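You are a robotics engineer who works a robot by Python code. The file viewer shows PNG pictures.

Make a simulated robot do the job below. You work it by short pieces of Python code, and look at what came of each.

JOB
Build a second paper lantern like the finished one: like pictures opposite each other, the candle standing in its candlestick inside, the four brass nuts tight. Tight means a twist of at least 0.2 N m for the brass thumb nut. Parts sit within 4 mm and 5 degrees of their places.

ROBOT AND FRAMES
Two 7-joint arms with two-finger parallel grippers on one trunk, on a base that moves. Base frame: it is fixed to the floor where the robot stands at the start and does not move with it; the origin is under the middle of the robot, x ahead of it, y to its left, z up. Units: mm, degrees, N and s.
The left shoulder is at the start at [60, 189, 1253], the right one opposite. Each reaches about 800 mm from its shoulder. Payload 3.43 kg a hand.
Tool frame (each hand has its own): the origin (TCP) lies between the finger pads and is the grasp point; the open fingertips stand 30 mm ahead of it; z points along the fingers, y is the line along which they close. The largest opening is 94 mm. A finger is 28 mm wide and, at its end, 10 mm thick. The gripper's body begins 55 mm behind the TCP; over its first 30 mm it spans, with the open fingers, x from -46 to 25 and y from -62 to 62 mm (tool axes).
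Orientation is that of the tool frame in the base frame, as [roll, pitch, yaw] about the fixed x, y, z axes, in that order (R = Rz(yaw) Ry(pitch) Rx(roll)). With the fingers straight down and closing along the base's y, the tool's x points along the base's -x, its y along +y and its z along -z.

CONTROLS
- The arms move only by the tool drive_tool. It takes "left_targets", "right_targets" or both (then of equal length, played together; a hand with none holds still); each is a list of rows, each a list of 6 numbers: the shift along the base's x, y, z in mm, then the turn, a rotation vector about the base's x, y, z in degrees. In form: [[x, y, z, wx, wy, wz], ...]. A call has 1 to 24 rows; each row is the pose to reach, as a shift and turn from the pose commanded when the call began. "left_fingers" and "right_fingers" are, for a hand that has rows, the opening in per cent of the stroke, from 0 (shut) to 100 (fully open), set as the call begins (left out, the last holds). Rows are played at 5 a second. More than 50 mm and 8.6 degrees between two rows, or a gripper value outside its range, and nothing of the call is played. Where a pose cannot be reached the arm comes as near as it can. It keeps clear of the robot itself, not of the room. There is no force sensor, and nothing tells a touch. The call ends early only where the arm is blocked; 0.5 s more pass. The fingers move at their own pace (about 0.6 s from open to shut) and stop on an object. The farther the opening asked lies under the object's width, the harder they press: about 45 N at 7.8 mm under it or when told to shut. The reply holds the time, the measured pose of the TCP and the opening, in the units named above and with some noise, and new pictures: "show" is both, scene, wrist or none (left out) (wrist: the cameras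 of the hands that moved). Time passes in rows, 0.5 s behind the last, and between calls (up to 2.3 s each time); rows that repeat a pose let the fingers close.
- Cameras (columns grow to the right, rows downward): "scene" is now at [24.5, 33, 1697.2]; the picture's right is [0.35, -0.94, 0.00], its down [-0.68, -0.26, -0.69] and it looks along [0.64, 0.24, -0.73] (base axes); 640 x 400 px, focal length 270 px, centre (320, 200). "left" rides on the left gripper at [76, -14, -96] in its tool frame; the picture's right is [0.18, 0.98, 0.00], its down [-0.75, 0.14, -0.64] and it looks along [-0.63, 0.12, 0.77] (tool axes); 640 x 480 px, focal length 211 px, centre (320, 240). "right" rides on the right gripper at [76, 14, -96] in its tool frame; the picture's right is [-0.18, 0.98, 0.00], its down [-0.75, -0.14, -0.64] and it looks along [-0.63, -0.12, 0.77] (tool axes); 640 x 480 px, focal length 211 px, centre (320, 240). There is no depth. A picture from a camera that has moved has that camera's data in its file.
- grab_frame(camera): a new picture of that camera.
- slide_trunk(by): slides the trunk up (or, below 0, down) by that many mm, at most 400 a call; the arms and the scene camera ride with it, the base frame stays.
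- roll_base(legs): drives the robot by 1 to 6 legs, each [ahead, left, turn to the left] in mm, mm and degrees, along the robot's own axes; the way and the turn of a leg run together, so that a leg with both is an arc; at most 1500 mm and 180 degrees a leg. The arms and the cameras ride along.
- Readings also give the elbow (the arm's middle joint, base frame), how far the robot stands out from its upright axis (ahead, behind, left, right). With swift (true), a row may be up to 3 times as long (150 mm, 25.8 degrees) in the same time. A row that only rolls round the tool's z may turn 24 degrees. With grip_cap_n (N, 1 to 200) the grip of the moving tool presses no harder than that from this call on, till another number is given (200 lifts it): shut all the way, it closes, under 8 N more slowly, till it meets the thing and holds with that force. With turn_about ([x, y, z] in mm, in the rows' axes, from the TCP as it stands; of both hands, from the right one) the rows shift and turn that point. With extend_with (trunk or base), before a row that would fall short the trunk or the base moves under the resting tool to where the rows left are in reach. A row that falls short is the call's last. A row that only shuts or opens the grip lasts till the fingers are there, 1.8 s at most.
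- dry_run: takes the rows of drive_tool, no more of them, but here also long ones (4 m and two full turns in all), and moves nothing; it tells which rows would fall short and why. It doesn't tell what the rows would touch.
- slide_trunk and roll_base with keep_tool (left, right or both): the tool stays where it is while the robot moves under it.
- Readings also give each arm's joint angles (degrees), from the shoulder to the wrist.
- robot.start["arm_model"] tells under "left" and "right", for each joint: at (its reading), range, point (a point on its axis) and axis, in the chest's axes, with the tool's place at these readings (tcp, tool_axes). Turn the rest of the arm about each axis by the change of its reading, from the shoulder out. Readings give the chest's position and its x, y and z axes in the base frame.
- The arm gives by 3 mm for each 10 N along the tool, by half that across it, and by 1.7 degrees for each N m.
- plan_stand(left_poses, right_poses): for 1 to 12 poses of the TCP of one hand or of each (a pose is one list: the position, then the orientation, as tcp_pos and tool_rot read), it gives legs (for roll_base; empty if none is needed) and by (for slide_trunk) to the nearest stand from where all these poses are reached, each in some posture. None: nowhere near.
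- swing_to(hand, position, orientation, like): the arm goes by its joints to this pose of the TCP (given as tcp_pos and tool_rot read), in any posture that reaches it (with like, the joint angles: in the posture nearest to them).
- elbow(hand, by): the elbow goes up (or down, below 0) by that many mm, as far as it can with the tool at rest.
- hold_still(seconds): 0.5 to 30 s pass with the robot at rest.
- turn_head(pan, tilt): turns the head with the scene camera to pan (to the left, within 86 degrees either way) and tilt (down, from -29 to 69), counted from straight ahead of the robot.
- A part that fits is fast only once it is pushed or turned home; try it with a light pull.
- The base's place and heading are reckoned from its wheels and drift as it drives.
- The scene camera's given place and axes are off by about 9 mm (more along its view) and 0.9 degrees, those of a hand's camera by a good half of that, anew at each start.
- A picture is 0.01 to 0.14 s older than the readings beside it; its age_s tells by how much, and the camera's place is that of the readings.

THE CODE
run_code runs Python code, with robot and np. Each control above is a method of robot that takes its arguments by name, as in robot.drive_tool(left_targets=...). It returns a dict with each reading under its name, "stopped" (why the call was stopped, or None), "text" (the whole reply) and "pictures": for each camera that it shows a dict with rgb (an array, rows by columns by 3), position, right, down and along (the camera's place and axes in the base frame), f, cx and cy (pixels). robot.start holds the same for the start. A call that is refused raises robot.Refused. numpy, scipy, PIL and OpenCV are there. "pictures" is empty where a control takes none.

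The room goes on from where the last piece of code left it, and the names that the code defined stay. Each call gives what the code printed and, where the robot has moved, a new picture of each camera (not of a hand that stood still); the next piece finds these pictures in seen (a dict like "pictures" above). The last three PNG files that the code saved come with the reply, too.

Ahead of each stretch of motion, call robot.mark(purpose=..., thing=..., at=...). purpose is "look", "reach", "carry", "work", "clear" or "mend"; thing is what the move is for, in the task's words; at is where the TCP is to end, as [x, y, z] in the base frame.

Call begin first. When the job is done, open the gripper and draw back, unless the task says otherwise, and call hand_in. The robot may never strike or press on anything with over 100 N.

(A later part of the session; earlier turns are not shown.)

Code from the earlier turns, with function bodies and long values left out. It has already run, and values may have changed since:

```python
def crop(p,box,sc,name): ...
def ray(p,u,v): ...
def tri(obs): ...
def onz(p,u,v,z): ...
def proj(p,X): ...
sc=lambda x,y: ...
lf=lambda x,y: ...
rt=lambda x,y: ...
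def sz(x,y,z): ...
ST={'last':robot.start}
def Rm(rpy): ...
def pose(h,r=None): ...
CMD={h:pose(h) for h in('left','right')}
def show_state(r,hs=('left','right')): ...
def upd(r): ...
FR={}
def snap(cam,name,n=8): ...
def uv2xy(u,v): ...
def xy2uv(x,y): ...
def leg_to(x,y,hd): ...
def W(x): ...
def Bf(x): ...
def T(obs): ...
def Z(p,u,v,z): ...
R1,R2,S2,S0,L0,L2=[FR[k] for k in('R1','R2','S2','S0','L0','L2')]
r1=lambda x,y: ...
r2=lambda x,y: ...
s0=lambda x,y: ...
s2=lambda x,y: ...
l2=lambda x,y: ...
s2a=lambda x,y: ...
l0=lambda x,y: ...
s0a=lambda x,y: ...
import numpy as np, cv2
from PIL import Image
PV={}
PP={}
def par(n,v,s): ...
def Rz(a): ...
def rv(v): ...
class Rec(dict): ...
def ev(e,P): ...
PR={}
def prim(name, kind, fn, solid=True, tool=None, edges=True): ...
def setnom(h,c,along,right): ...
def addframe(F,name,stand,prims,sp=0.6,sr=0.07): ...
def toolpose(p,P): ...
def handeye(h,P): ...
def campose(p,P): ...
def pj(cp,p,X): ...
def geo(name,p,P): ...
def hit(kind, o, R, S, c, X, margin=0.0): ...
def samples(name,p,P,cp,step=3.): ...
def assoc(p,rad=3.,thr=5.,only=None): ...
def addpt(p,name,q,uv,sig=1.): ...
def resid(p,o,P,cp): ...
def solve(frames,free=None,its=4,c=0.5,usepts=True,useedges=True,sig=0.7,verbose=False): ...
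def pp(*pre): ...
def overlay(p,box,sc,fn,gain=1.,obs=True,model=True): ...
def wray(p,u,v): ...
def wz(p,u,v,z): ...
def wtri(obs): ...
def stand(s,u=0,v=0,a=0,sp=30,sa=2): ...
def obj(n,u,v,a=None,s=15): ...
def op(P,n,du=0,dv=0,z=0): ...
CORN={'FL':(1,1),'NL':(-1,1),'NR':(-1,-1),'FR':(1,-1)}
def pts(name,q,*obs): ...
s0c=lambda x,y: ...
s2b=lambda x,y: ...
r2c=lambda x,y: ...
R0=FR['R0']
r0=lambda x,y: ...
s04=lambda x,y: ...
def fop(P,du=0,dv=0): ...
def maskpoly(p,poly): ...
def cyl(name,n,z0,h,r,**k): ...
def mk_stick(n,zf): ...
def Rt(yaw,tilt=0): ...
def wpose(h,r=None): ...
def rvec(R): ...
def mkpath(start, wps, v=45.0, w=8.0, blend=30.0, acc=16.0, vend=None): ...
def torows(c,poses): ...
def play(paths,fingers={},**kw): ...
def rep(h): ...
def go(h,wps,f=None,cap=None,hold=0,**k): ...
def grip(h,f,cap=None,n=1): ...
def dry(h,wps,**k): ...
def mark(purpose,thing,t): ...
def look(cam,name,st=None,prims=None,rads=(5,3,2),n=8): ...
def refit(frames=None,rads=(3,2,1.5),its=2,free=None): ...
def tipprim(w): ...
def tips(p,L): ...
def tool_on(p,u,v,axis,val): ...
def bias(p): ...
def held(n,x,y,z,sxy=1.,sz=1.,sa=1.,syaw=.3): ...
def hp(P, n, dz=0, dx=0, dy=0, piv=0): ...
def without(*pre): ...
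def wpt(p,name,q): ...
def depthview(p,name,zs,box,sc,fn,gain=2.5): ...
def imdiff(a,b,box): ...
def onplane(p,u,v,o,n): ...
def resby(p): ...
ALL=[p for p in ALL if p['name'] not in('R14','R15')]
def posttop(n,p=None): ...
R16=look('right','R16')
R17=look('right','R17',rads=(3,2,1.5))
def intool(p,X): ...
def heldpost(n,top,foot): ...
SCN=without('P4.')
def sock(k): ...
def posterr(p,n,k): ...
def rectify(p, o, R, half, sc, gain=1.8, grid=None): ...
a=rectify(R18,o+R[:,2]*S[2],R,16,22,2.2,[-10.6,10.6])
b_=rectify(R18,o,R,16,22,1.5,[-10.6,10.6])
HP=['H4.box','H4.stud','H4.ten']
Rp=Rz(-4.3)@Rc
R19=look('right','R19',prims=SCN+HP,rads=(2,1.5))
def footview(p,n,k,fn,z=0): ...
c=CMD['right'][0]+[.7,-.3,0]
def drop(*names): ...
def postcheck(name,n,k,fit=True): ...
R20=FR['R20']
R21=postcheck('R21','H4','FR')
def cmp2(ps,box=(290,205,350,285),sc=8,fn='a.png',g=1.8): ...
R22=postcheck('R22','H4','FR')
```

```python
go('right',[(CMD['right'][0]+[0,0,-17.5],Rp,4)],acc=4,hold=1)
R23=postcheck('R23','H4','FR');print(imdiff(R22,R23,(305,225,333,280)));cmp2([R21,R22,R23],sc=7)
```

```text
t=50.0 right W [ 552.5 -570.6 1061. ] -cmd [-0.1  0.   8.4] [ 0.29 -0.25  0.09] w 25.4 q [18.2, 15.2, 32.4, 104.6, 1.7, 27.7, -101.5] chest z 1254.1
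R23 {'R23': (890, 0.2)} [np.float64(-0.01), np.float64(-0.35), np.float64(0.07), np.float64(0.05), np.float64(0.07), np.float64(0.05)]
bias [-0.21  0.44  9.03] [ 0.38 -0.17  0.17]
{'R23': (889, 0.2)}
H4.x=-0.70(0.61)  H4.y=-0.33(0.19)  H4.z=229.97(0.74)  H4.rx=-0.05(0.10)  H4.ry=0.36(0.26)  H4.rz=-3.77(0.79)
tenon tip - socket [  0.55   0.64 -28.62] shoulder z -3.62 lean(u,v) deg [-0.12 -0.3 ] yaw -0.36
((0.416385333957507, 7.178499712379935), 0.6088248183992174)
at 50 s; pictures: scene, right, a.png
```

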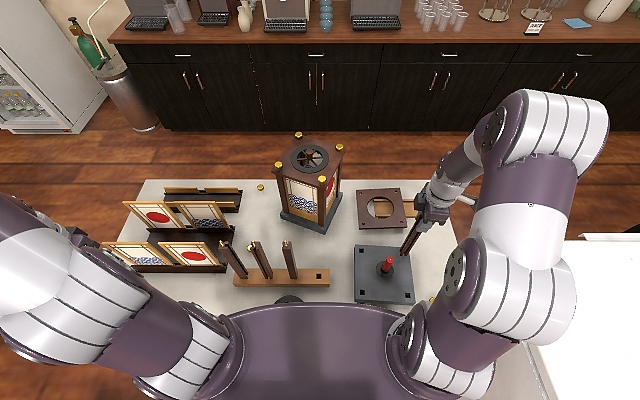

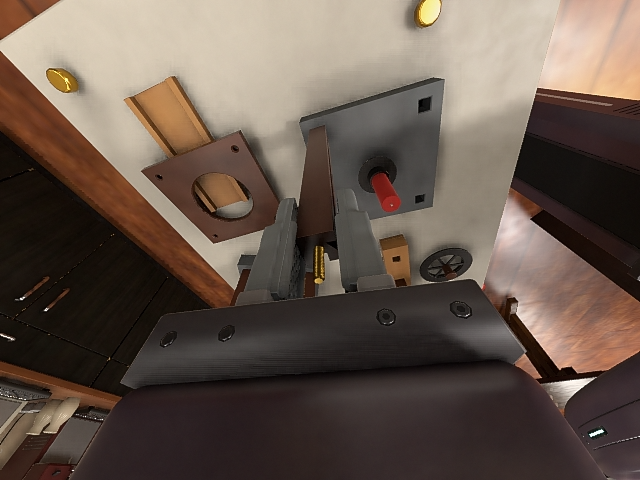

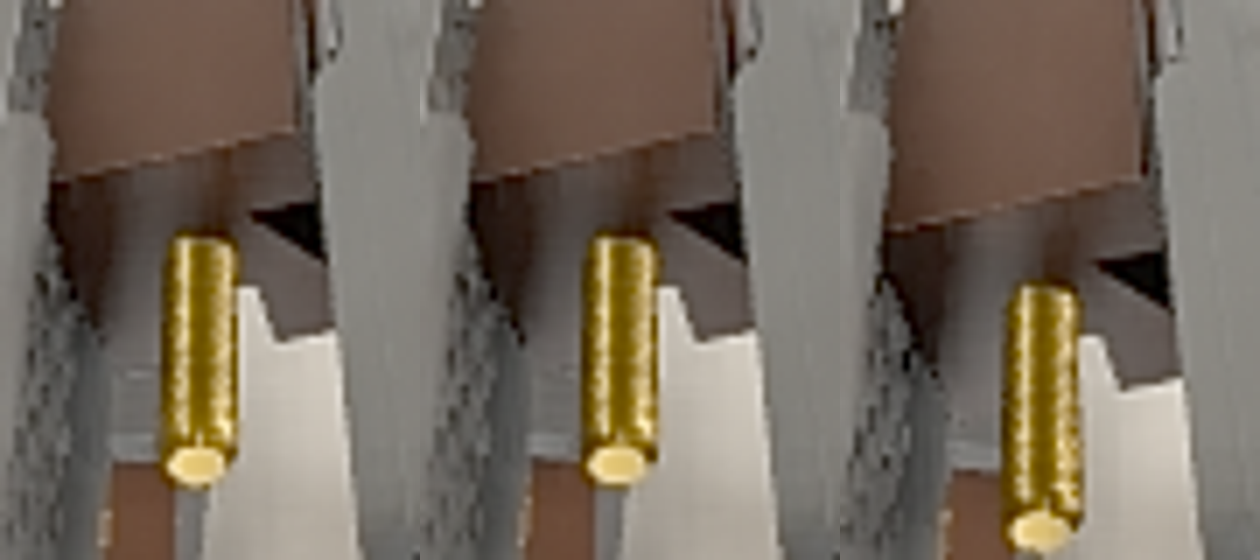

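```python
par('M.ph',231.5,3)
prim('M.top','box',lambda P:(*op(P,'M',z=P['B.h']+P['M.ph']),(P['F.s'],P['F.s'],P['F.h'])))
prim('M.core','box',lambda P:(*op(P,'M',z=P['B.h']),(P['B.p'],P['B.p'],P['M.ph'])),edges=False)
for k,(a,b) in CORN.items(): prim('M.p'+k,'box',lambda P,a=a,b=b:(*op(P,'M',a*P['B.p'],b*P['B.p'],P['B.h']),(P['P.s'],P['P.s'],P['M.ph'])))
drop('R18','R19');par('P.s',10.6,.3)
refit(rads=(2,1.5));pp('T.z','B.','P.','K.h','M.','F.h','F.s','right')
print('rack post top',PV['T.z']+PV['K.h']+PV['P.h'],'model post top',PV['T.z']+PV['B.h']+PV['M.ph'])
for p,z in((R20,230.6),(R21,230.3),(R23,224.3)):
    refit([p],free=lambda m:m.startswith(p['name']+'.'),rads=(1.5,))
    par('H4.z',z,3);par('H4.x',-.8,1.5)
    refit([p],free=lambda m:m.startswith('H4.'),rads=(2,1.5,1.2));pp('H4');print(p['name'],'top',wpt(p,'H4.box',(0,0,1)).round(2),'tool',toolpose(p,PV)[0].round(2))
print('R17 tool',toolpose(R17,PV)[0].round(2),intool(R17,wpt(R17,'P4.box',(0,0,1))))
```

```text
{'S0': (1036, 0.17), 'R0': (954, 0.15), 'R1': (794, 0.2), 'L0': (774, 0.24), 'S2': (814, 0.18), 'R2': (1059, 0.13), 'L2': (921, 0.18), 'R3': (1440, 0.15), 'S3': (1014, 0.17), 'R4': (1188, 0.16), 'R5': (1028, 0.13), 'R7': (1041, 0.13), 'R11': (754, 0.12), 'R12': (577, 0.11), 'R13': (1176, 0.19), 'R16': (1464, 0.14), 'R17': (1488, 0.15)}
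right.e0=-0.94(0.29)  right.e1=0.21(0.27)  right.e2=4.45(0.58)  right.e3=0.37(0.02)  right.e4=0.15(0.05)  right.e5=0.15(0.05)  right.f=-0.00(0.00)  T.z=801.69(0.60)  B.u=488.98(0.30)  B.v=-493.70(0.29)  B.a=-4.64(0.07)  B.s=91.91(0.09)  B.h=33.61(0.08)  B.p=69.86(0.07)  B.k=7.26(0.03)  B.r=16.48(0.11)  F.s=87.92(0.10)  F.h=11.55(0.07)  K.h=34.44(0.13)  P.s=10.81(0.02)  P.h=230.41(0.30)  P.st=21.35(0.32)  P.sr=2.77(0.11)  M.u=762.95(0.54)  M.v=-260.63(0.53)  M.a=-23.72(0.07)  P.tl=24.00(0.00)  P.ts=7.00(0.00)  M.ph=231.66(0.25)
rack post top 1066.5379291401873 model post top 1066.9554373889844
{'R20': (942, 0.26)}
{'R20': (901, 0.21)}
H4.x=-0.33(0.56)  H4.y=-0.32(0.17)  H4.z=229.80(0.66)  H4.rx=0.04(0.09)  H4.ry=0.35(0.23)  H4.rz=-0.96(0.65)
R20 top [ 553.24 -570.   1074.09] tool [ 552.87 -570.29 1073.47]
{'R21': (936, 0.25)}
{'R21': (894, 0.21)}
H4.x=-0.29(0.57)  H4.y=-0.18(0.18)  H4.z=229.56(0.66)  H4.rx=-0.24(0.08)  H4.ry=0.35(0.18)  H4.rz=-1.09(0.65)
R21 top [ 553.38 -569.96 1067.86] tool [ 553.16 -570.22 1067.  ]
{'R23': (899, 0.21)}
{'R23': (892, 0.19)}
H4.x=0.02(0.54)  H4.y=-0.05(0.16)  H4.z=223.53(0.58)  H4.rx=-0.10(0.08)  H4.ry=0.47(0.17)  H4.rz=-0.79(0.59)
R23 top [ 552.57 -570.35 1068.43] tool [ 552.53 -570.29 1061.54]
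R17 tool [ 477.02 -283.35 1066.68] [-0.26 -1.15  0.14]
at 50 s; pictures: none, as the robot has not moved
```

```python
def setpost(k):
    n='Q'+k;s=sock(k);par(n+'.du',0,.2);par(n+'.dv',0,.2);par(n+'.a',0,1);par(n+'.tu',0,.6);par(n+'.tv',0,.6);par(n+'.z',1,.7);a,b=CORN[k]
    def pf(P,z=0):
        o,R=op(P,'B',a*P['B.p']+P[n+'.du'],b*P['B.p']+P[n+'.dv'],P['B.h']+P[n+'.z']);R=rv([-P[n+'.tv'],P[n+'.tu'],0])@Rz(P[n+'.a'])@R;return o+R[:,2]*z,R
    prim(n+'.box','box',lambda P:(*pf(P),(P['P.s'],P['P.s'],P['P.h'])))
    prim(n+'.stud','cyl',lambda P:(*pf(P,P['P.h']),(P['P.sr'],P['P.sr'],P['P.st'])),edges='nobot');PR[n+'.stud']['wt']=.3
    SCN.extend([n+'.box',n+'.stud'])
def release(h,dz,f,what,up=60):
    c,R=CMD[h];mark('clear',what,c+[0,0,up]);play({h:[(c+[0,0,dz*.7],R),(c+[0,0,dz],R)]},{h:f})
release('right',8.3,46,'post');setpost('FR')
c=CMD['right'][0];t3=posttop('P3');Rp=Rt(88.5)
mark('reach','post',t3+[0,0,11])
go('right',[(c+[0,0,85],Rt(83)),(t3+[0,0,76],Rp),(t3+[0,0,60],Rp)],blend=20)
R24=look('right','R24');print(bias(R24))
refit([R24,R17,R16],free=lambda n:n.startswith(('P3','P2','P1','R24.')),rads=(2,1.5));pp('P3','P2','P1')
_=overlay(R24,(220,80,420,300),5,'a.png',1.5)
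```

```text
t=50.8 right W [ 554.7 -570.4 1061.3] -cmd [2.  0.3 0.4] [-0.11 -0.19  0.1 ] w 46.1 q [17.7, 14.8, 32.5, 105.0, 0.5, 27.4, -99.9] chest z 1253.6
t=53.8 right W [ 481.1 -203.9 1127.6] -cmd [ 1.  -0.4  1.1] [ 0.   0.1 -0.3] w 46.1 q [-47.0, 11.9, 25.7, 101.5, 0.0, 40.9, -41.8] chest z 1253.8
R24 {'R24': (1299, 0.14)} [np.float64(0.34), np.float64(0.25), np.float64(-0.39), np.float64(-0.03), np.float64(0.08), np.float64(0.01)]
(array([0.53300311, 0.25642611, 0.55214446]), array([-0.1167712 ,  0.20812271, -0.19882366]))
{'R24': (1294, 0.14), 'R17': (1503, 0.14), 'R16': (1444, 0.14)}
P1.u=482.77(1.05)  P1.v=-40.65(6.67)  P1.a=-1.56(1.62)  P1.tu=0.00(0.29)  P1.tv=-0.01(0.30)  P2.u=480.58(0.21)  P2.v=-123.47(1.27)  P2.a=-1.28(0.52)  P2.tu=-0.13(0.08)  P2.tv=0.02(0.29)  P3.u=479.81(0.17)  P3.v=-203.19(0.49)  P3.a=-3.20(0.42)  P3.tu=0.09(0.06)  P3.tv=0.01(0.13)
at 54 s; pictures: scene, right, a.png
```

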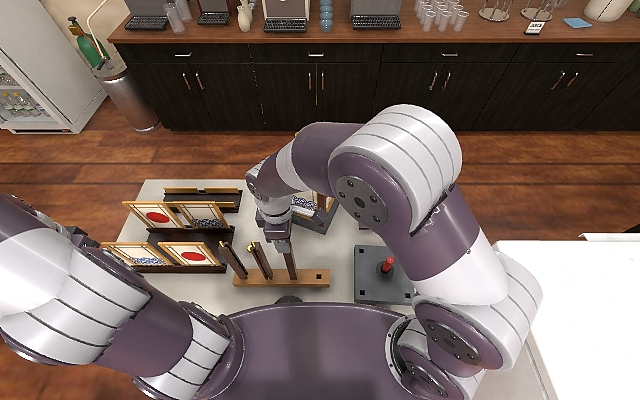

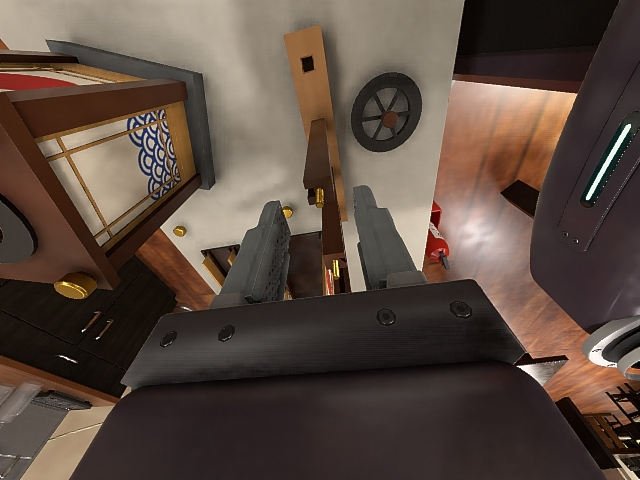

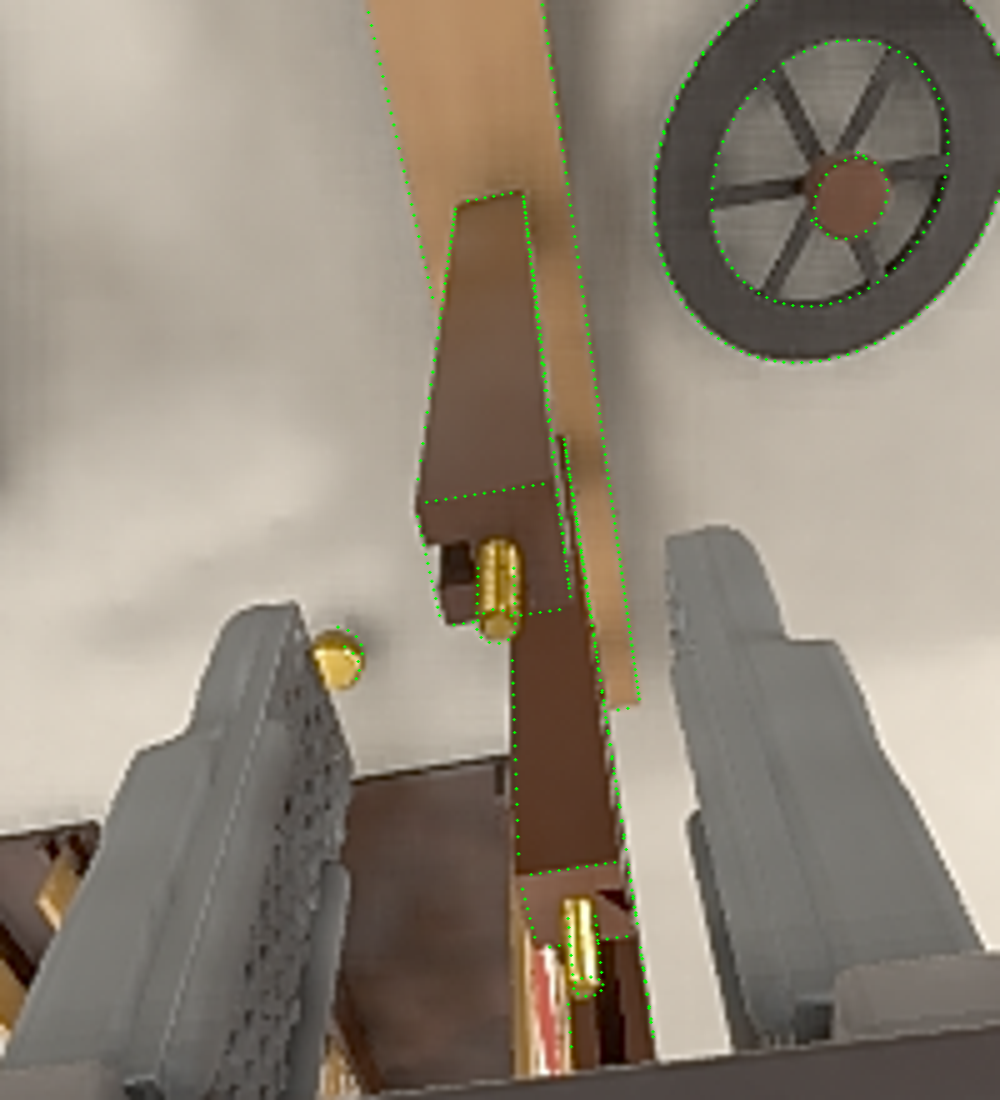

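```python
PV['P1.v']=-43.4;PV['P1.a']=-1
def pickpost(pn,pre,yaw,fname):
    b,br=bias(pre);t=posttop(pn);R=rv(-br*[1,1,0]*.5)@Rt(yaw)
    go('right',[(t+[0,0,12]-b*[.7,.7,.3],R)],v=25)
    p=look('right',fname,rads=(3,2,1.5));top=intool(p,wpt(p,pn+'.box',(0,0,1)));foot=intool(p,wpt(p,pn+'.box',(0,0,0)));print('top',top,'foot',foot)
    return p,top,foot
R25,top,foot=pickpost('P3',R24,88.5,'R25')
assert abs(top[0])<2 and abs(top[1])<2 and 9<top[2]<14
grip('right',0)
def heldpost(n,top,foot):
    held(n,top[0],0,foot[2],sxy=.8,sz=.4,sa=.4,syaw=.7);par(n+'.ry',np.degrees((foot[0]-top[0])/231),.4)
    prim(n+'.box','box',lambda P:(*hp(P,n),(P['P.s'],P['P.s'],P['P.h'])),tool=1)
    prim(n+'.stud','cyl',lambda P:(*hp(P,n,P['P.h']),(P['P.sr'],P['P.sr'],P['P.st'])),tool=1,edges='nobot');PR[n+'.stud']['wt']=.3
    prim(n+'.ten','box',lambda P:(*hp(P,n,-P['P.tl']),(P['P.ts'],P['P.ts'],P['P.tl'])),tool=1,edges=False)
    return [n+'.box',n+'.stud',n+'.ten']
HP=heldpost('H3',top,foot);SCN=without('P3.');c,Rg=CMD['right']
Rp=Rt(90+PV['B.a'])@rv([0,-PV['H3.ry'],0]);tp=sock('NR')+[0,0,30]-Rp@np.array([foot[0],0,foot[2]])
assert 19<ST['last']['right_width']<22.5
mark('carry','post',tp-[0,0,30])
go('right',[(c+[0,0,30],Rg,12),(c+[0,0,52],Rg,25),(np.r_[415,-460,tp[2]+20],Rp),(tp+[0,0,18],Rp),(tp,Rp,10)],blend=16)
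R26=look('right','R26',prims=SCN+HP);print(bias(R26));drop('R26')
refit([R26],free=lambda n:n.startswith(('H3.','R26.','QFR')),rads=(3,2,1.5));pp('H3','QFR')
e=posterr(R26,'H3','NR');footview(R26,'H3','NR','a.png');_=overlay(R26,(120,60,420,300),4,'b.png',1.5)
```

```text
t=54.8 right W [ 480.6 -202.4 1077.5] -cmd [ 0.7  0.9 -0.9] [-0.06  0.19 -0.3 ] w 46.1 q [-47.0, 16.7, 29.5, 100.8, 0.1, 33.0, -41.9] chest z 1253.8
R25 {'R25': (1276, 0.16)} [np.float64(0.24), np.float64(-0.51), np.float64(-0.24), np.float64(0.02), np.float64(0.13), np.float64(0.02)]
top [ 0.41  0.22 11.33] foot [ 9.0000e-02 -4.6000e-01  2.4175e+02]
t=55.6 right W [ 480.5 -202.8 1078. ] -cmd [ 0.6  0.5 -0.4] [0.14 0.09 0.1 ] w 21.5 q [-46.9, 16.5, 29.6, 101.0, 0.3, 32.7, -42.3] chest z 1253.8
t=59.0 right W [ 414.5 -557.8 1106.6] -cmd [ 0.8 -0.5 -0.4] [ 0.26 -0.22 -0.16] w 21.5 q [26.8, -10.2, 32.1, 134.6, 0.8, 23.4, -113.3] chest z 1255.2
R26 {'R26': (943, 0.17)} [np.float64(-0.23), np.float64(0.09), np.float64(-0.58), np.float64(-0.03), np.float64(0.1), np.float64(0.05)]
(array([-0.43844467,  0.07193203, -0.01321587]), array([ 0.23144714, -0.13594115, -0.09047893]))
{'R26': (933, 0.16)}
QFR.du=0.05(0.19)  QFR.dv=-0.10(0.15)  QFR.a=0.28(0.40)  QFR.tu=0.06(0.18)  QFR.tv=0.05(0.09)  QFR.z=0.88(0.56)  H3.x=0.41(0.27)  H3.y=0.25(0.17)  H3.z=241.82(0.36)  H3.rx=0.29(0.08)  H3.ry=0.18(0.12)  H3.rz=0.87(0.47)
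tenon tip - socket [ 1.21 -0.2   4.97] shoulder z 29.97 lean(u,v) deg [-0.39  0.05] yaw -0.95
at 59 s; pictures: scene, right, a.png, b.png
```

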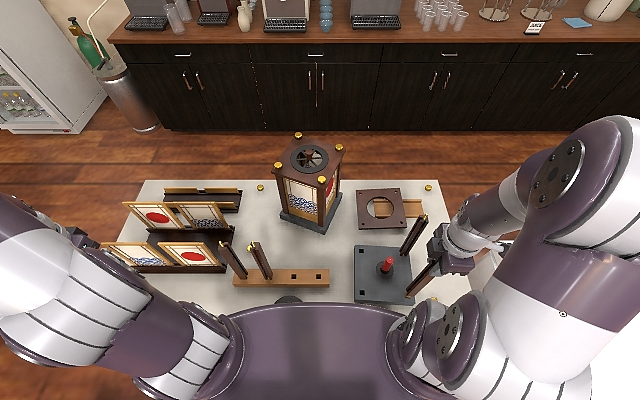

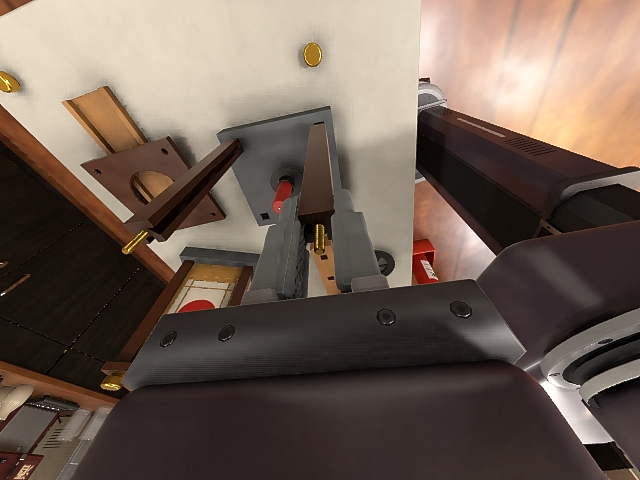

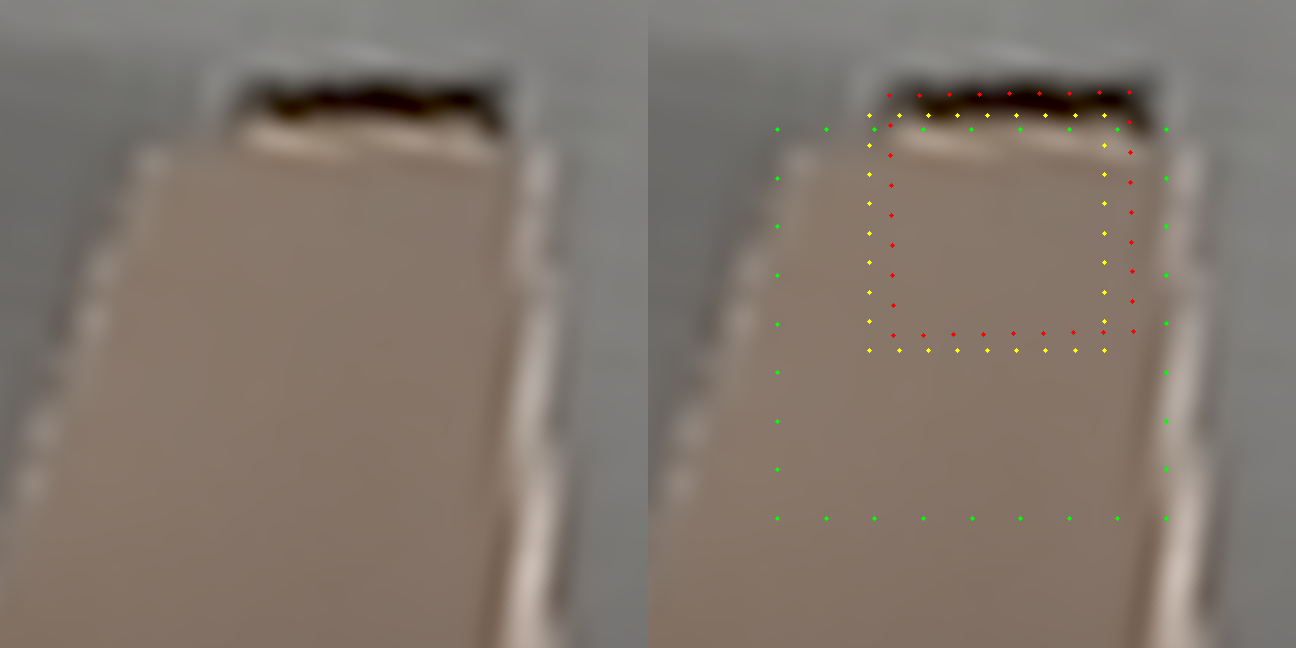

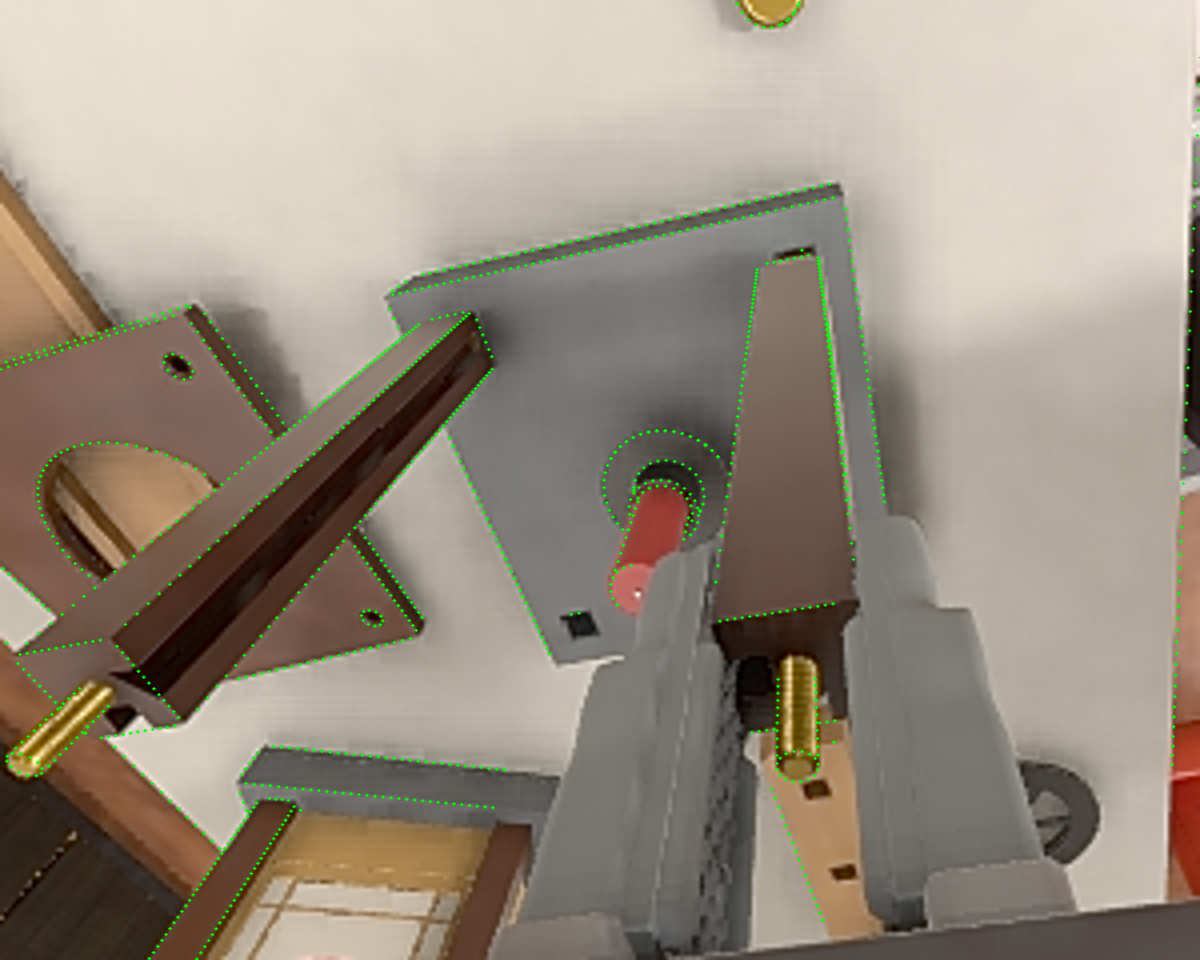

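```python
c=CMD['right'][0]+[-.5,0,0]
go('right',[(c+[0,0,-3],Rp,2.5),(c+[0,0,-10],Rp,2.5),(c+[0,0,-22],Rp,5)],blend=1,acc=4)
R27=postcheck('R27','H3','NR',fit=False);print(imdiff(R26,R27,(305,205,333,258)))
assert abs(bias(R27)[0][2])<1.5 and abs(imdiff(R26,R27,(305,205,333,258))[0][1])<.6
mark('work','post',CMD['right'][0]-[0,0,8])
go('right',[(CMD['right'][0]+[0,0,-15],Rp,4)],acc=4)
R28=postcheck('R28','H3','NR',fit=False);print(imdiff(R27,R28,(305,205,333,258)));cmp2([R26,R27,R28],(290,190,350,270),7)
```

```text
t=60.8 right W [ 413.5 -556.6 1084.2] -cmd [ 0.3  0.6 -0.8] [ 0.07 -0.11 -0.16] w 21.0 q [26.4, -6.6, 35.6, 133.6, 0.3, 17.2, -112.5] chest z 1258.0
R27 {'R27': (926, 0.14)} [np.float64(0.05), np.float64(0.31), np.float64(0.17), np.float64(0.0), np.float64(0.02), np.float64(0.08)]
bias [0.05 0.41 0.02] [ 0.04 -0.07 -0.08]
tenon tip - socket [  0.88  -0.67 -17.04] shoulder z 7.96 lean(u,v) deg [-0.34  0.24] yaw -0.96
((0.004962086059196125, 0.09596169510309949), 0.9017730556888345)
t=62.0 right W [ 413.5 -556.8 1077.6] -cmd [0.3 0.5 7.6] [-0.04 -0.2  -0.06] w 21.5 q [26.7, -5.1, 36.7, 132.8, 0.4, 15.5, -112.9] chest z 1257.1
R28 {'R28': (941, 0.14)} [np.float64(-0.17), np.float64(-1.06), np.float64(0.35), np.float64(-0.01), np.float64(0.05), np.float64(0.01)]
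bias [ 0.33 -0.02  8.19] [-0.02 -0.16 -0.06]
tenon tip - socket [  1.56  -1.37 -23.86] shoulder z 1.14 lean(u,v) deg [-0.42  0.3 ] yaw -0.93
((-0.11239069458352091, 0.11259044273893437), 1.0516758728910376)
at 62 s; pictures: scene, right, a.png
```

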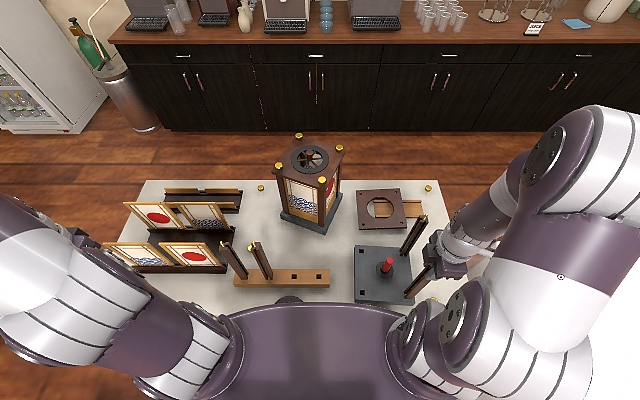

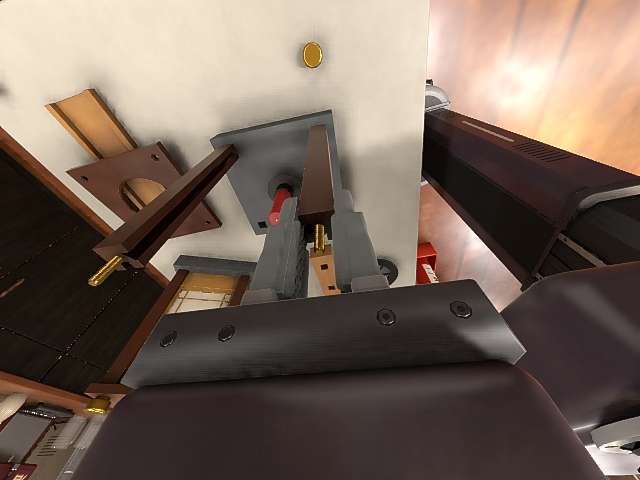

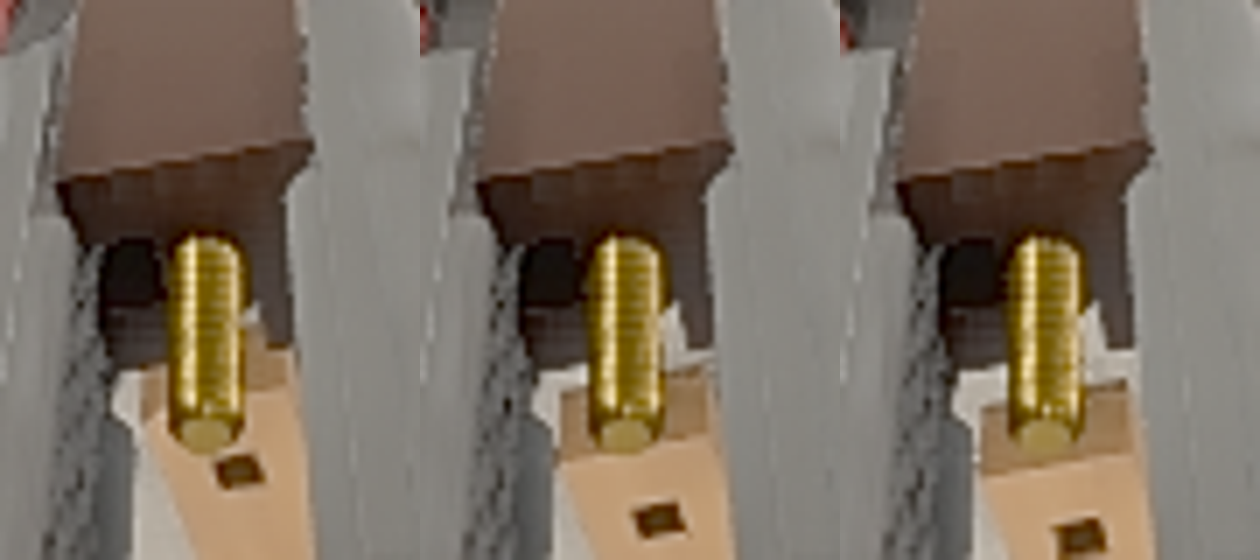

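```python
go('right',[(CMD['right'][0]+[0,0,10],Rp,4)],acc=5)
R29=postcheck('R29','H3','NR',fit=False);print(imdiff(R28,R29,(305,205,333,258)))
```

```text
t=63.0 right W [ 412.3 -556.7 1079.5] -cmd [-0.9  0.6 -0.5] [ 0.06 -0.21 -0.06] w 20.9 q [26.5, -6.0, 36.3, 133.5, 0.3, 16.1, -112.7] chest z 1257.7
R29 {'R29': (933, 0.14)} [np.float64(0.37), np.float64(-0.24), np.float64(0.6), np.float64(-0.04), np.float64(0.03), np.float64(0.06)]
bias [-0.24  0.16  0.76] [-0.01 -0.16 -0.02]
tenon tip - socket [  0.97  -1.16 -21.3 ] shoulder z 3.7 lean(u,v) deg [-0.42  0.29] yaw -0.89
((0.048608003889277995, 0.17550865935462667), 1.0430883213325783)
at 63 s; pictures: scene
```

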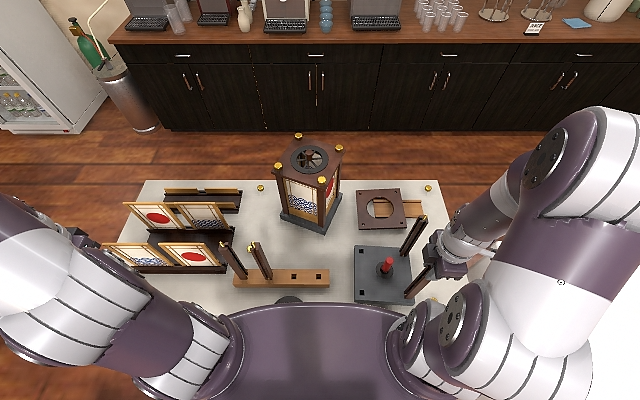

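```python
go('right',[(CMD['right'][0]+[0,0,-4],Rp,3)],acc=5)
release('right',0.8,46,'post');setpost('NR')
c=CMD['right'][0];t2=posttop('P2');Rp=Rt(-1.2)
mark('reach','post',t2+[0,0,11])
go('right',[(c+[0,0,65],Rt(83)),(np.r_[450,-380,1143],Rt(52)),(t2+[0,0,74],Rp),(t2+[0,0,60],Rp)],blend=20)
R30=look('right','R30');print(bias(R30))
refit([R30,R24,R17,R16,L2,R0,L0],free=lambda n:n.startswith(('P2','P1','R30.')),rads=(2,1.5));pp('P2','P1')
_=overlay(R30,(220,60,520,300),4,'a.png',1.5)
```

```text
t=63.7 right W [ 413.2 -557.3 1078.8] -cmd [-0.  -0.1  2.8] [-0.03 -0.1  -0.06] w 20.9 q [26.4, -5.5, 36.7, 133.2, 0.1, 15.5, -112.3] chest z 1258.0
t=64.5 right W [ 413.1 -557.6 1076. ] -cmd [-0.1 -0.4 -0.8] [-0.03 -0.1   0.04] w 46.3 q [26.3, -5.4, 36.8, 133.1, 0.0, 15.4, -112.2] chest z 1257.8
t=67.9 right W [ 481.  -121.8 1125.7] -cmd [ 1.   1.6 -0.8] [-0.2  0.1  0.2] w 46.3 q [-54.4, 25.4, 18.1, 89.9, 0.1, 46.7, 54.8] chest z 1257.3
R30 {'R30': (1572, 0.21)} [np.float64(-0.64), np.float64(-1.38), np.float64(0.03), np.float64(0.03), np.float64(0.07), np.float64(0.03)]
(array([0.18557712, 0.61398762, 0.31978548]), array([-0.07545967,  0.19517233,  0.29739722]))
{'R30': (1554, 0.2), 'R24': (1295, 0.14), 'R17': (1462, 0.14), 'R16': (1447, 0.14), 'L2': (918, 0.22), 'R0': (950, 0.2), 'L0': (766, 0.24)}
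P1.u=482.57(0.14)  P1.v=-43.15(0.21)  P1.a=0.21(0.48)  P1.tu=0.10(0.06)  P1.tv=0.00(0.06)  P2.u=481.06(0.11)  P2.v=-123.39(0.10)  P2.a=-0.93(0.31)  P2.tu=-0.17(0.05)  P2.tv=0.10(0.05)
at 68 s; pictures: scene, right, a.png
```

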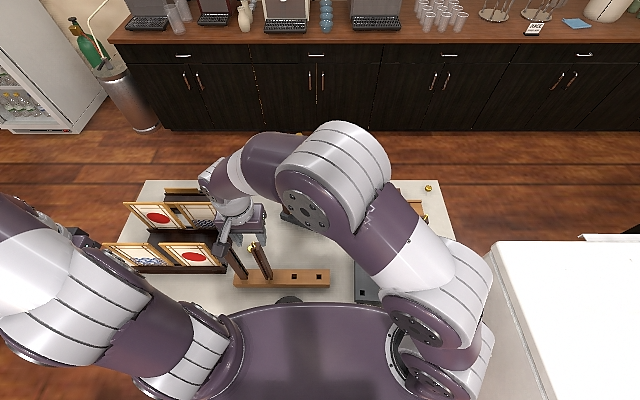

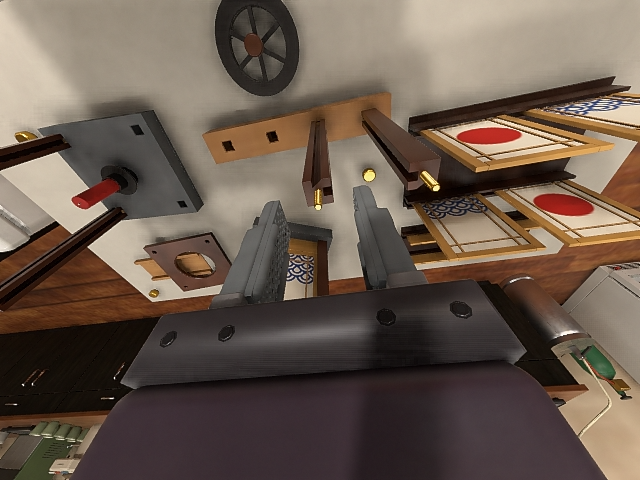

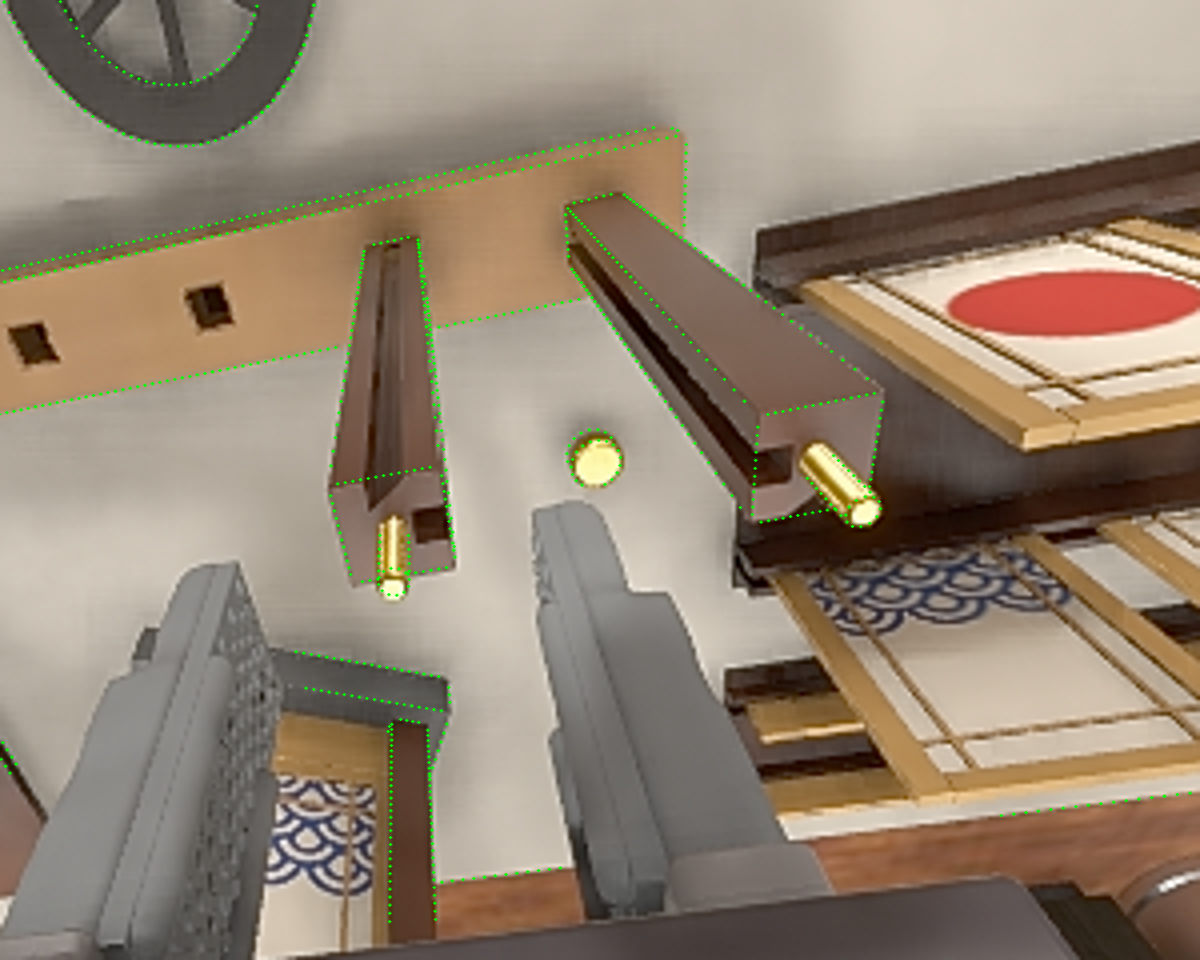

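```python
R31,top,foot=pickpost('P2',R30,-1.1,'R31')
assert abs(top[0])<2 and abs(top[1])<2 and 9.5<top[2]<14
grip('right',0)
HP=heldpost('H2',top,foot);SCN=without('P2.');c,Rg=CMD['right']
def tight(n): par(n+'.y',0,.15);par(n+'.rx',0,.04);par(n+'.rz',0,.3)
tight('H2')
Rp=Rt(90+PV['B.a'])@rv([0,-PV['H2.ry'],0]);tp=sock('FL')+[0,0,30]-Rp@np.array([foot[0],0,foot[2]])
assert 19<ST['last']['right_width']<22.5
mark('carry','post',tp-[0,0,30])
go('right',[(c+[0,0,30],Rg,12),(c+[0,0,52],Rg,25),(np.r_[525,-310,tp[2]+22],Rt(55)),(tp+[0,0,18],Rp),(tp,Rp,10)],blend=16)
R32=look('right','R32',prims=SCN+HP);print(bias(R32));drop('R32')
refit([R32],free=lambda n:n.startswith(('H2.','R32.','QNR','QFR')),rads=(3,2,1.5));pp('H2','QNR','QFR')
e=posterr(R32,'H2','FL');footview(R32,'H2','FL','a.png');_=overlay(R32,(220,0,560,300),4,'b.png',1.5)
```

```text
t=69.0 right W [ 480.2 -124.  1078.9] -cmd [-0.  -0.3  0.5] [-0.14  0.3   0.2 ] w 46.3 q [-54.5, 29.1, 21.4, 89.9, 0.2, 39.6, 54.7] chest z 1257.3
R31 {'R31': (1602, 0.21)} [np.float64(-1.31), np.float64(-0.28), np.float64(0.11), np.float64(0.03), np.float64(-0.03), np.float64(0.06)]
top [-1.77  0.3  12.53] foot [-3.2700e+00  3.0000e-02  2.4294e+02]
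t=69.6 right W [ 480.6 -123.7 1079.1] -cmd [ 0.4 -0.   0.7] [-0.15 -0.1   0.1 ] w 21.3 q [-54.6, 29.1, 21.4, 89.9, -0.3, 39.5, 55.2] chest z 1257.3
t=73.7 right W [ 565.1 -430.6 1108.2] -cmd [ 1.   0.8 -0.1] [-0.14 -0.09 -0.06] w 21.3 q [-6.6, 11.0, 26.4, 108.8, -0.9, 33.7, -78.6] chest z 1257.7
R32 {'R32': (1137, 0.2)} [np.float64(-0.27), np.float64(-0.28), np.float64(-0.29), np.float64(-0.03), np.float64(0.1), np.float64(0.03)]
(array([ 0.79941196,  0.42490246, -0.06862664]), array([-0.20431393, -0.05600993,  0.01505425]))
{'R32': (1121, 0.18)}
QFR.du=-0.01(0.18)  QFR.dv=0.04(0.18)  QFR.a=0.08(0.92)  QFR.tu=-0.06(0.43)  QFR.tv=-0.00(0.58)  QFR.z=0.93(0.68)  QNR.du=0.00(0.00)  QNR.dv=0.00(0.00)  QNR.a=0.00(0.00)  QNR.tu=0.00(0.00)  QNR.tv=0.00(0.00)  QNR.z=1.00(0.00)  H2.x=-1.85(0.32)  H2.y=0.11(0.10)  H2.z=243.01(0.34)  H2.rx=0.01(0.03)  H2.ry=0.15(0.17)  H2.rz=0.19(0.28)
tenon tip - socket [ 0.82 -2.78  4.87] shoulder z 29.87 lean(u,v) deg [-0.03  0.72] yaw -0.18
at 74 s; pictures: scene, right, a.png, b.png
```

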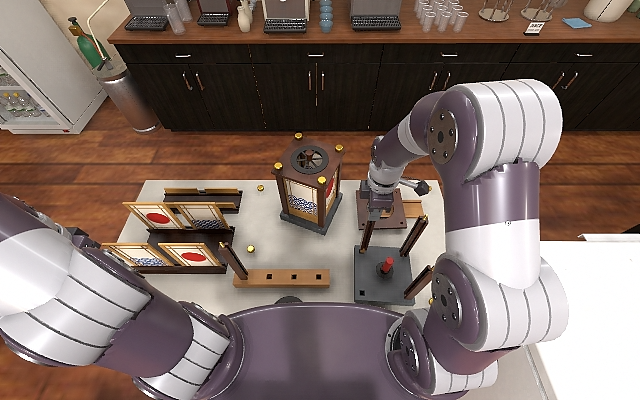

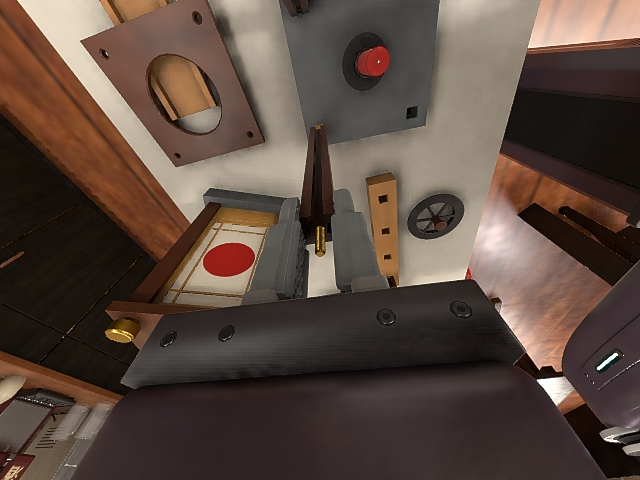

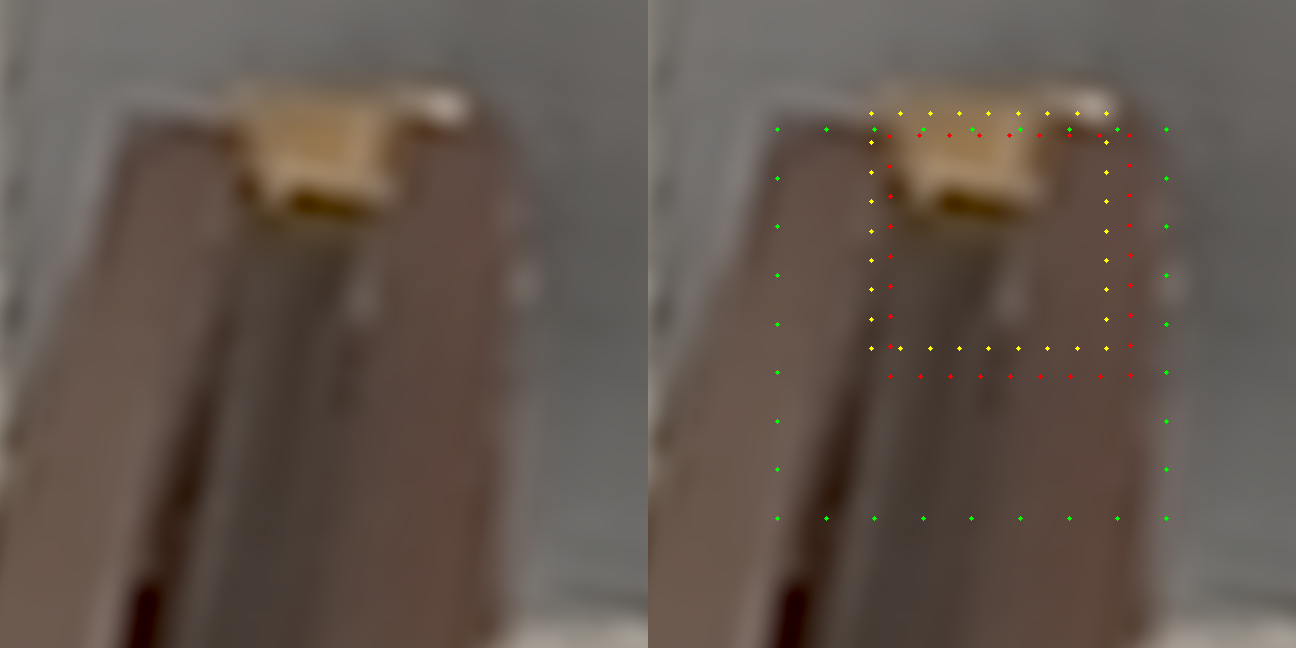

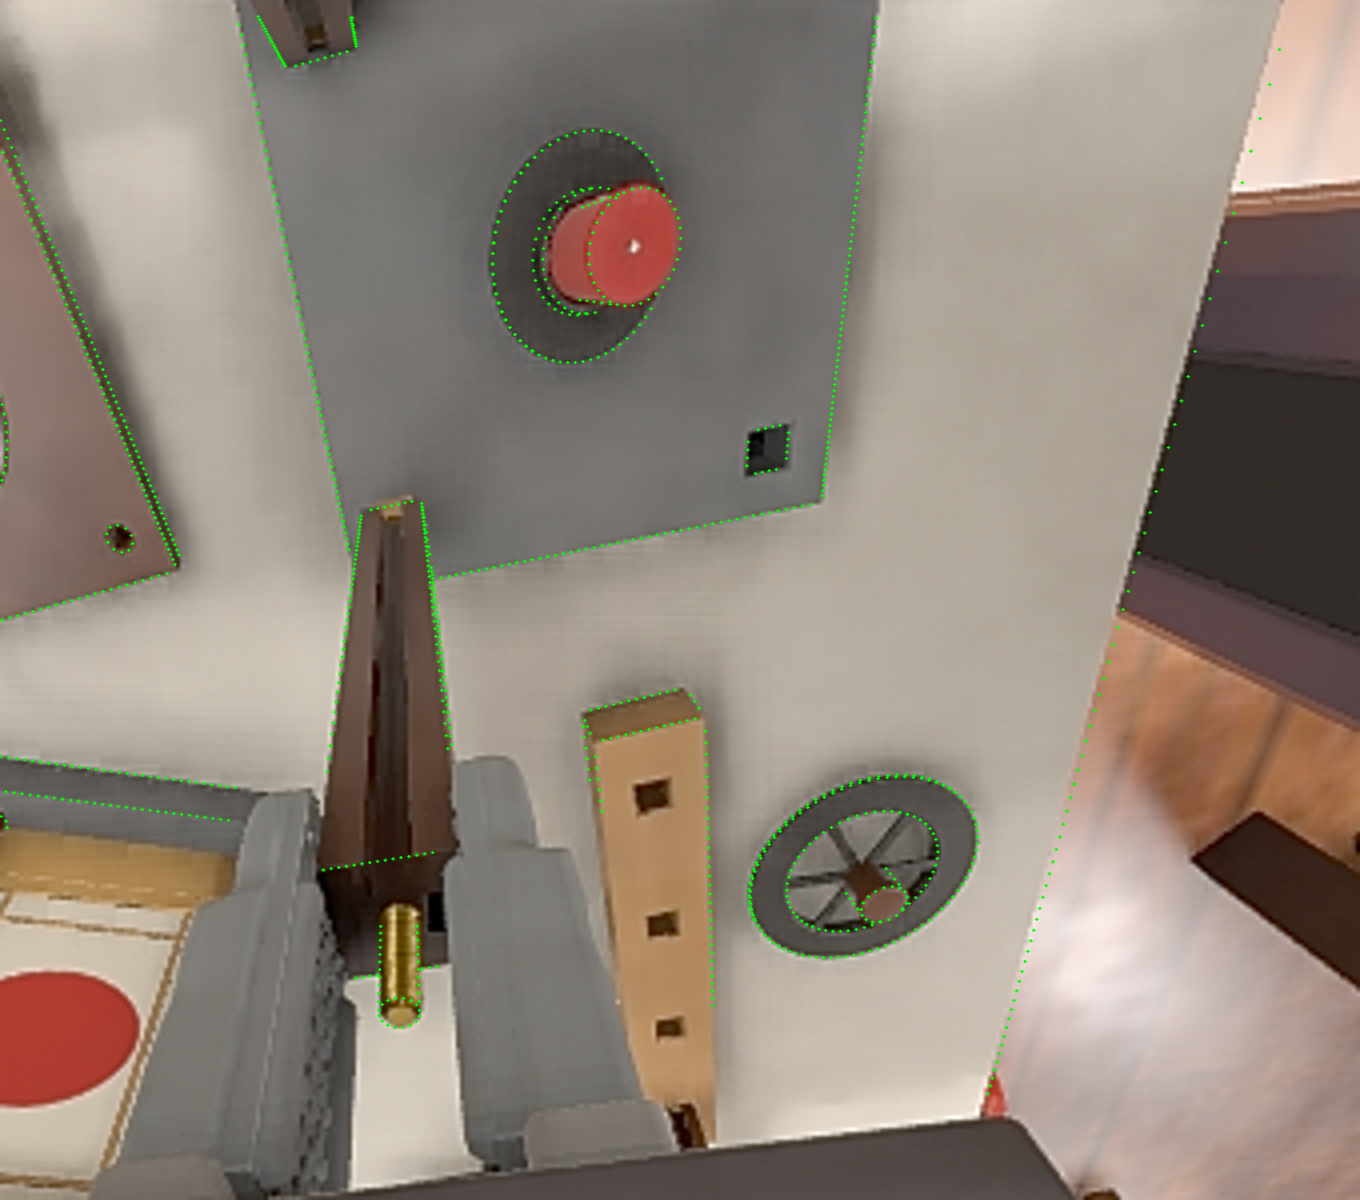

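```python
PV['H2.ry']+=0.22;PP['H2.ry']=(PV['H2.ry'],.1);e=posterr(R32,'H2','FL')
c,Rc=CMD['right'];Rp=rv([0.85,0,0])@Rc
go('right',[(c+[-.6,-.1,-3.2],Rp,2)],acc=4)
R33=postcheck('R33','H2','FL',fit=False);footview(R33,'H2','FL','a.png')
```

```text
tenon tip - socket [ 0.73 -3.81  4.88] shoulder z 29.88 lean(u,v) deg [-0.01  0.94] yaw -0.18
t=74.5 right W [ 565.8 -430.5 1105.9] -cmd [2.3 1.  0.8] [-0.28 -0.05  0.04] w 21.3 q [-6.1, 11.3, 26.7, 108.7, 0.7, 33.2, -80.4] chest z 1257.7
R33 {'R33': (1144, 0.18)} [np.float64(-0.36), np.float64(0.47), np.float64(-0.43), np.float64(0.04), np.float64(0.11), np.float64(0.01)]
bias [ 0.9   1.05 -0.1 ] [-0.17  0.07  0.05]
tenon tip - socket [-0.38  0.87  1.66] shoulder z 26.66 lean(u,v) deg [0.12 0.05] yaw -0.14
at 75 s; pictures: scene, right, a.png
```

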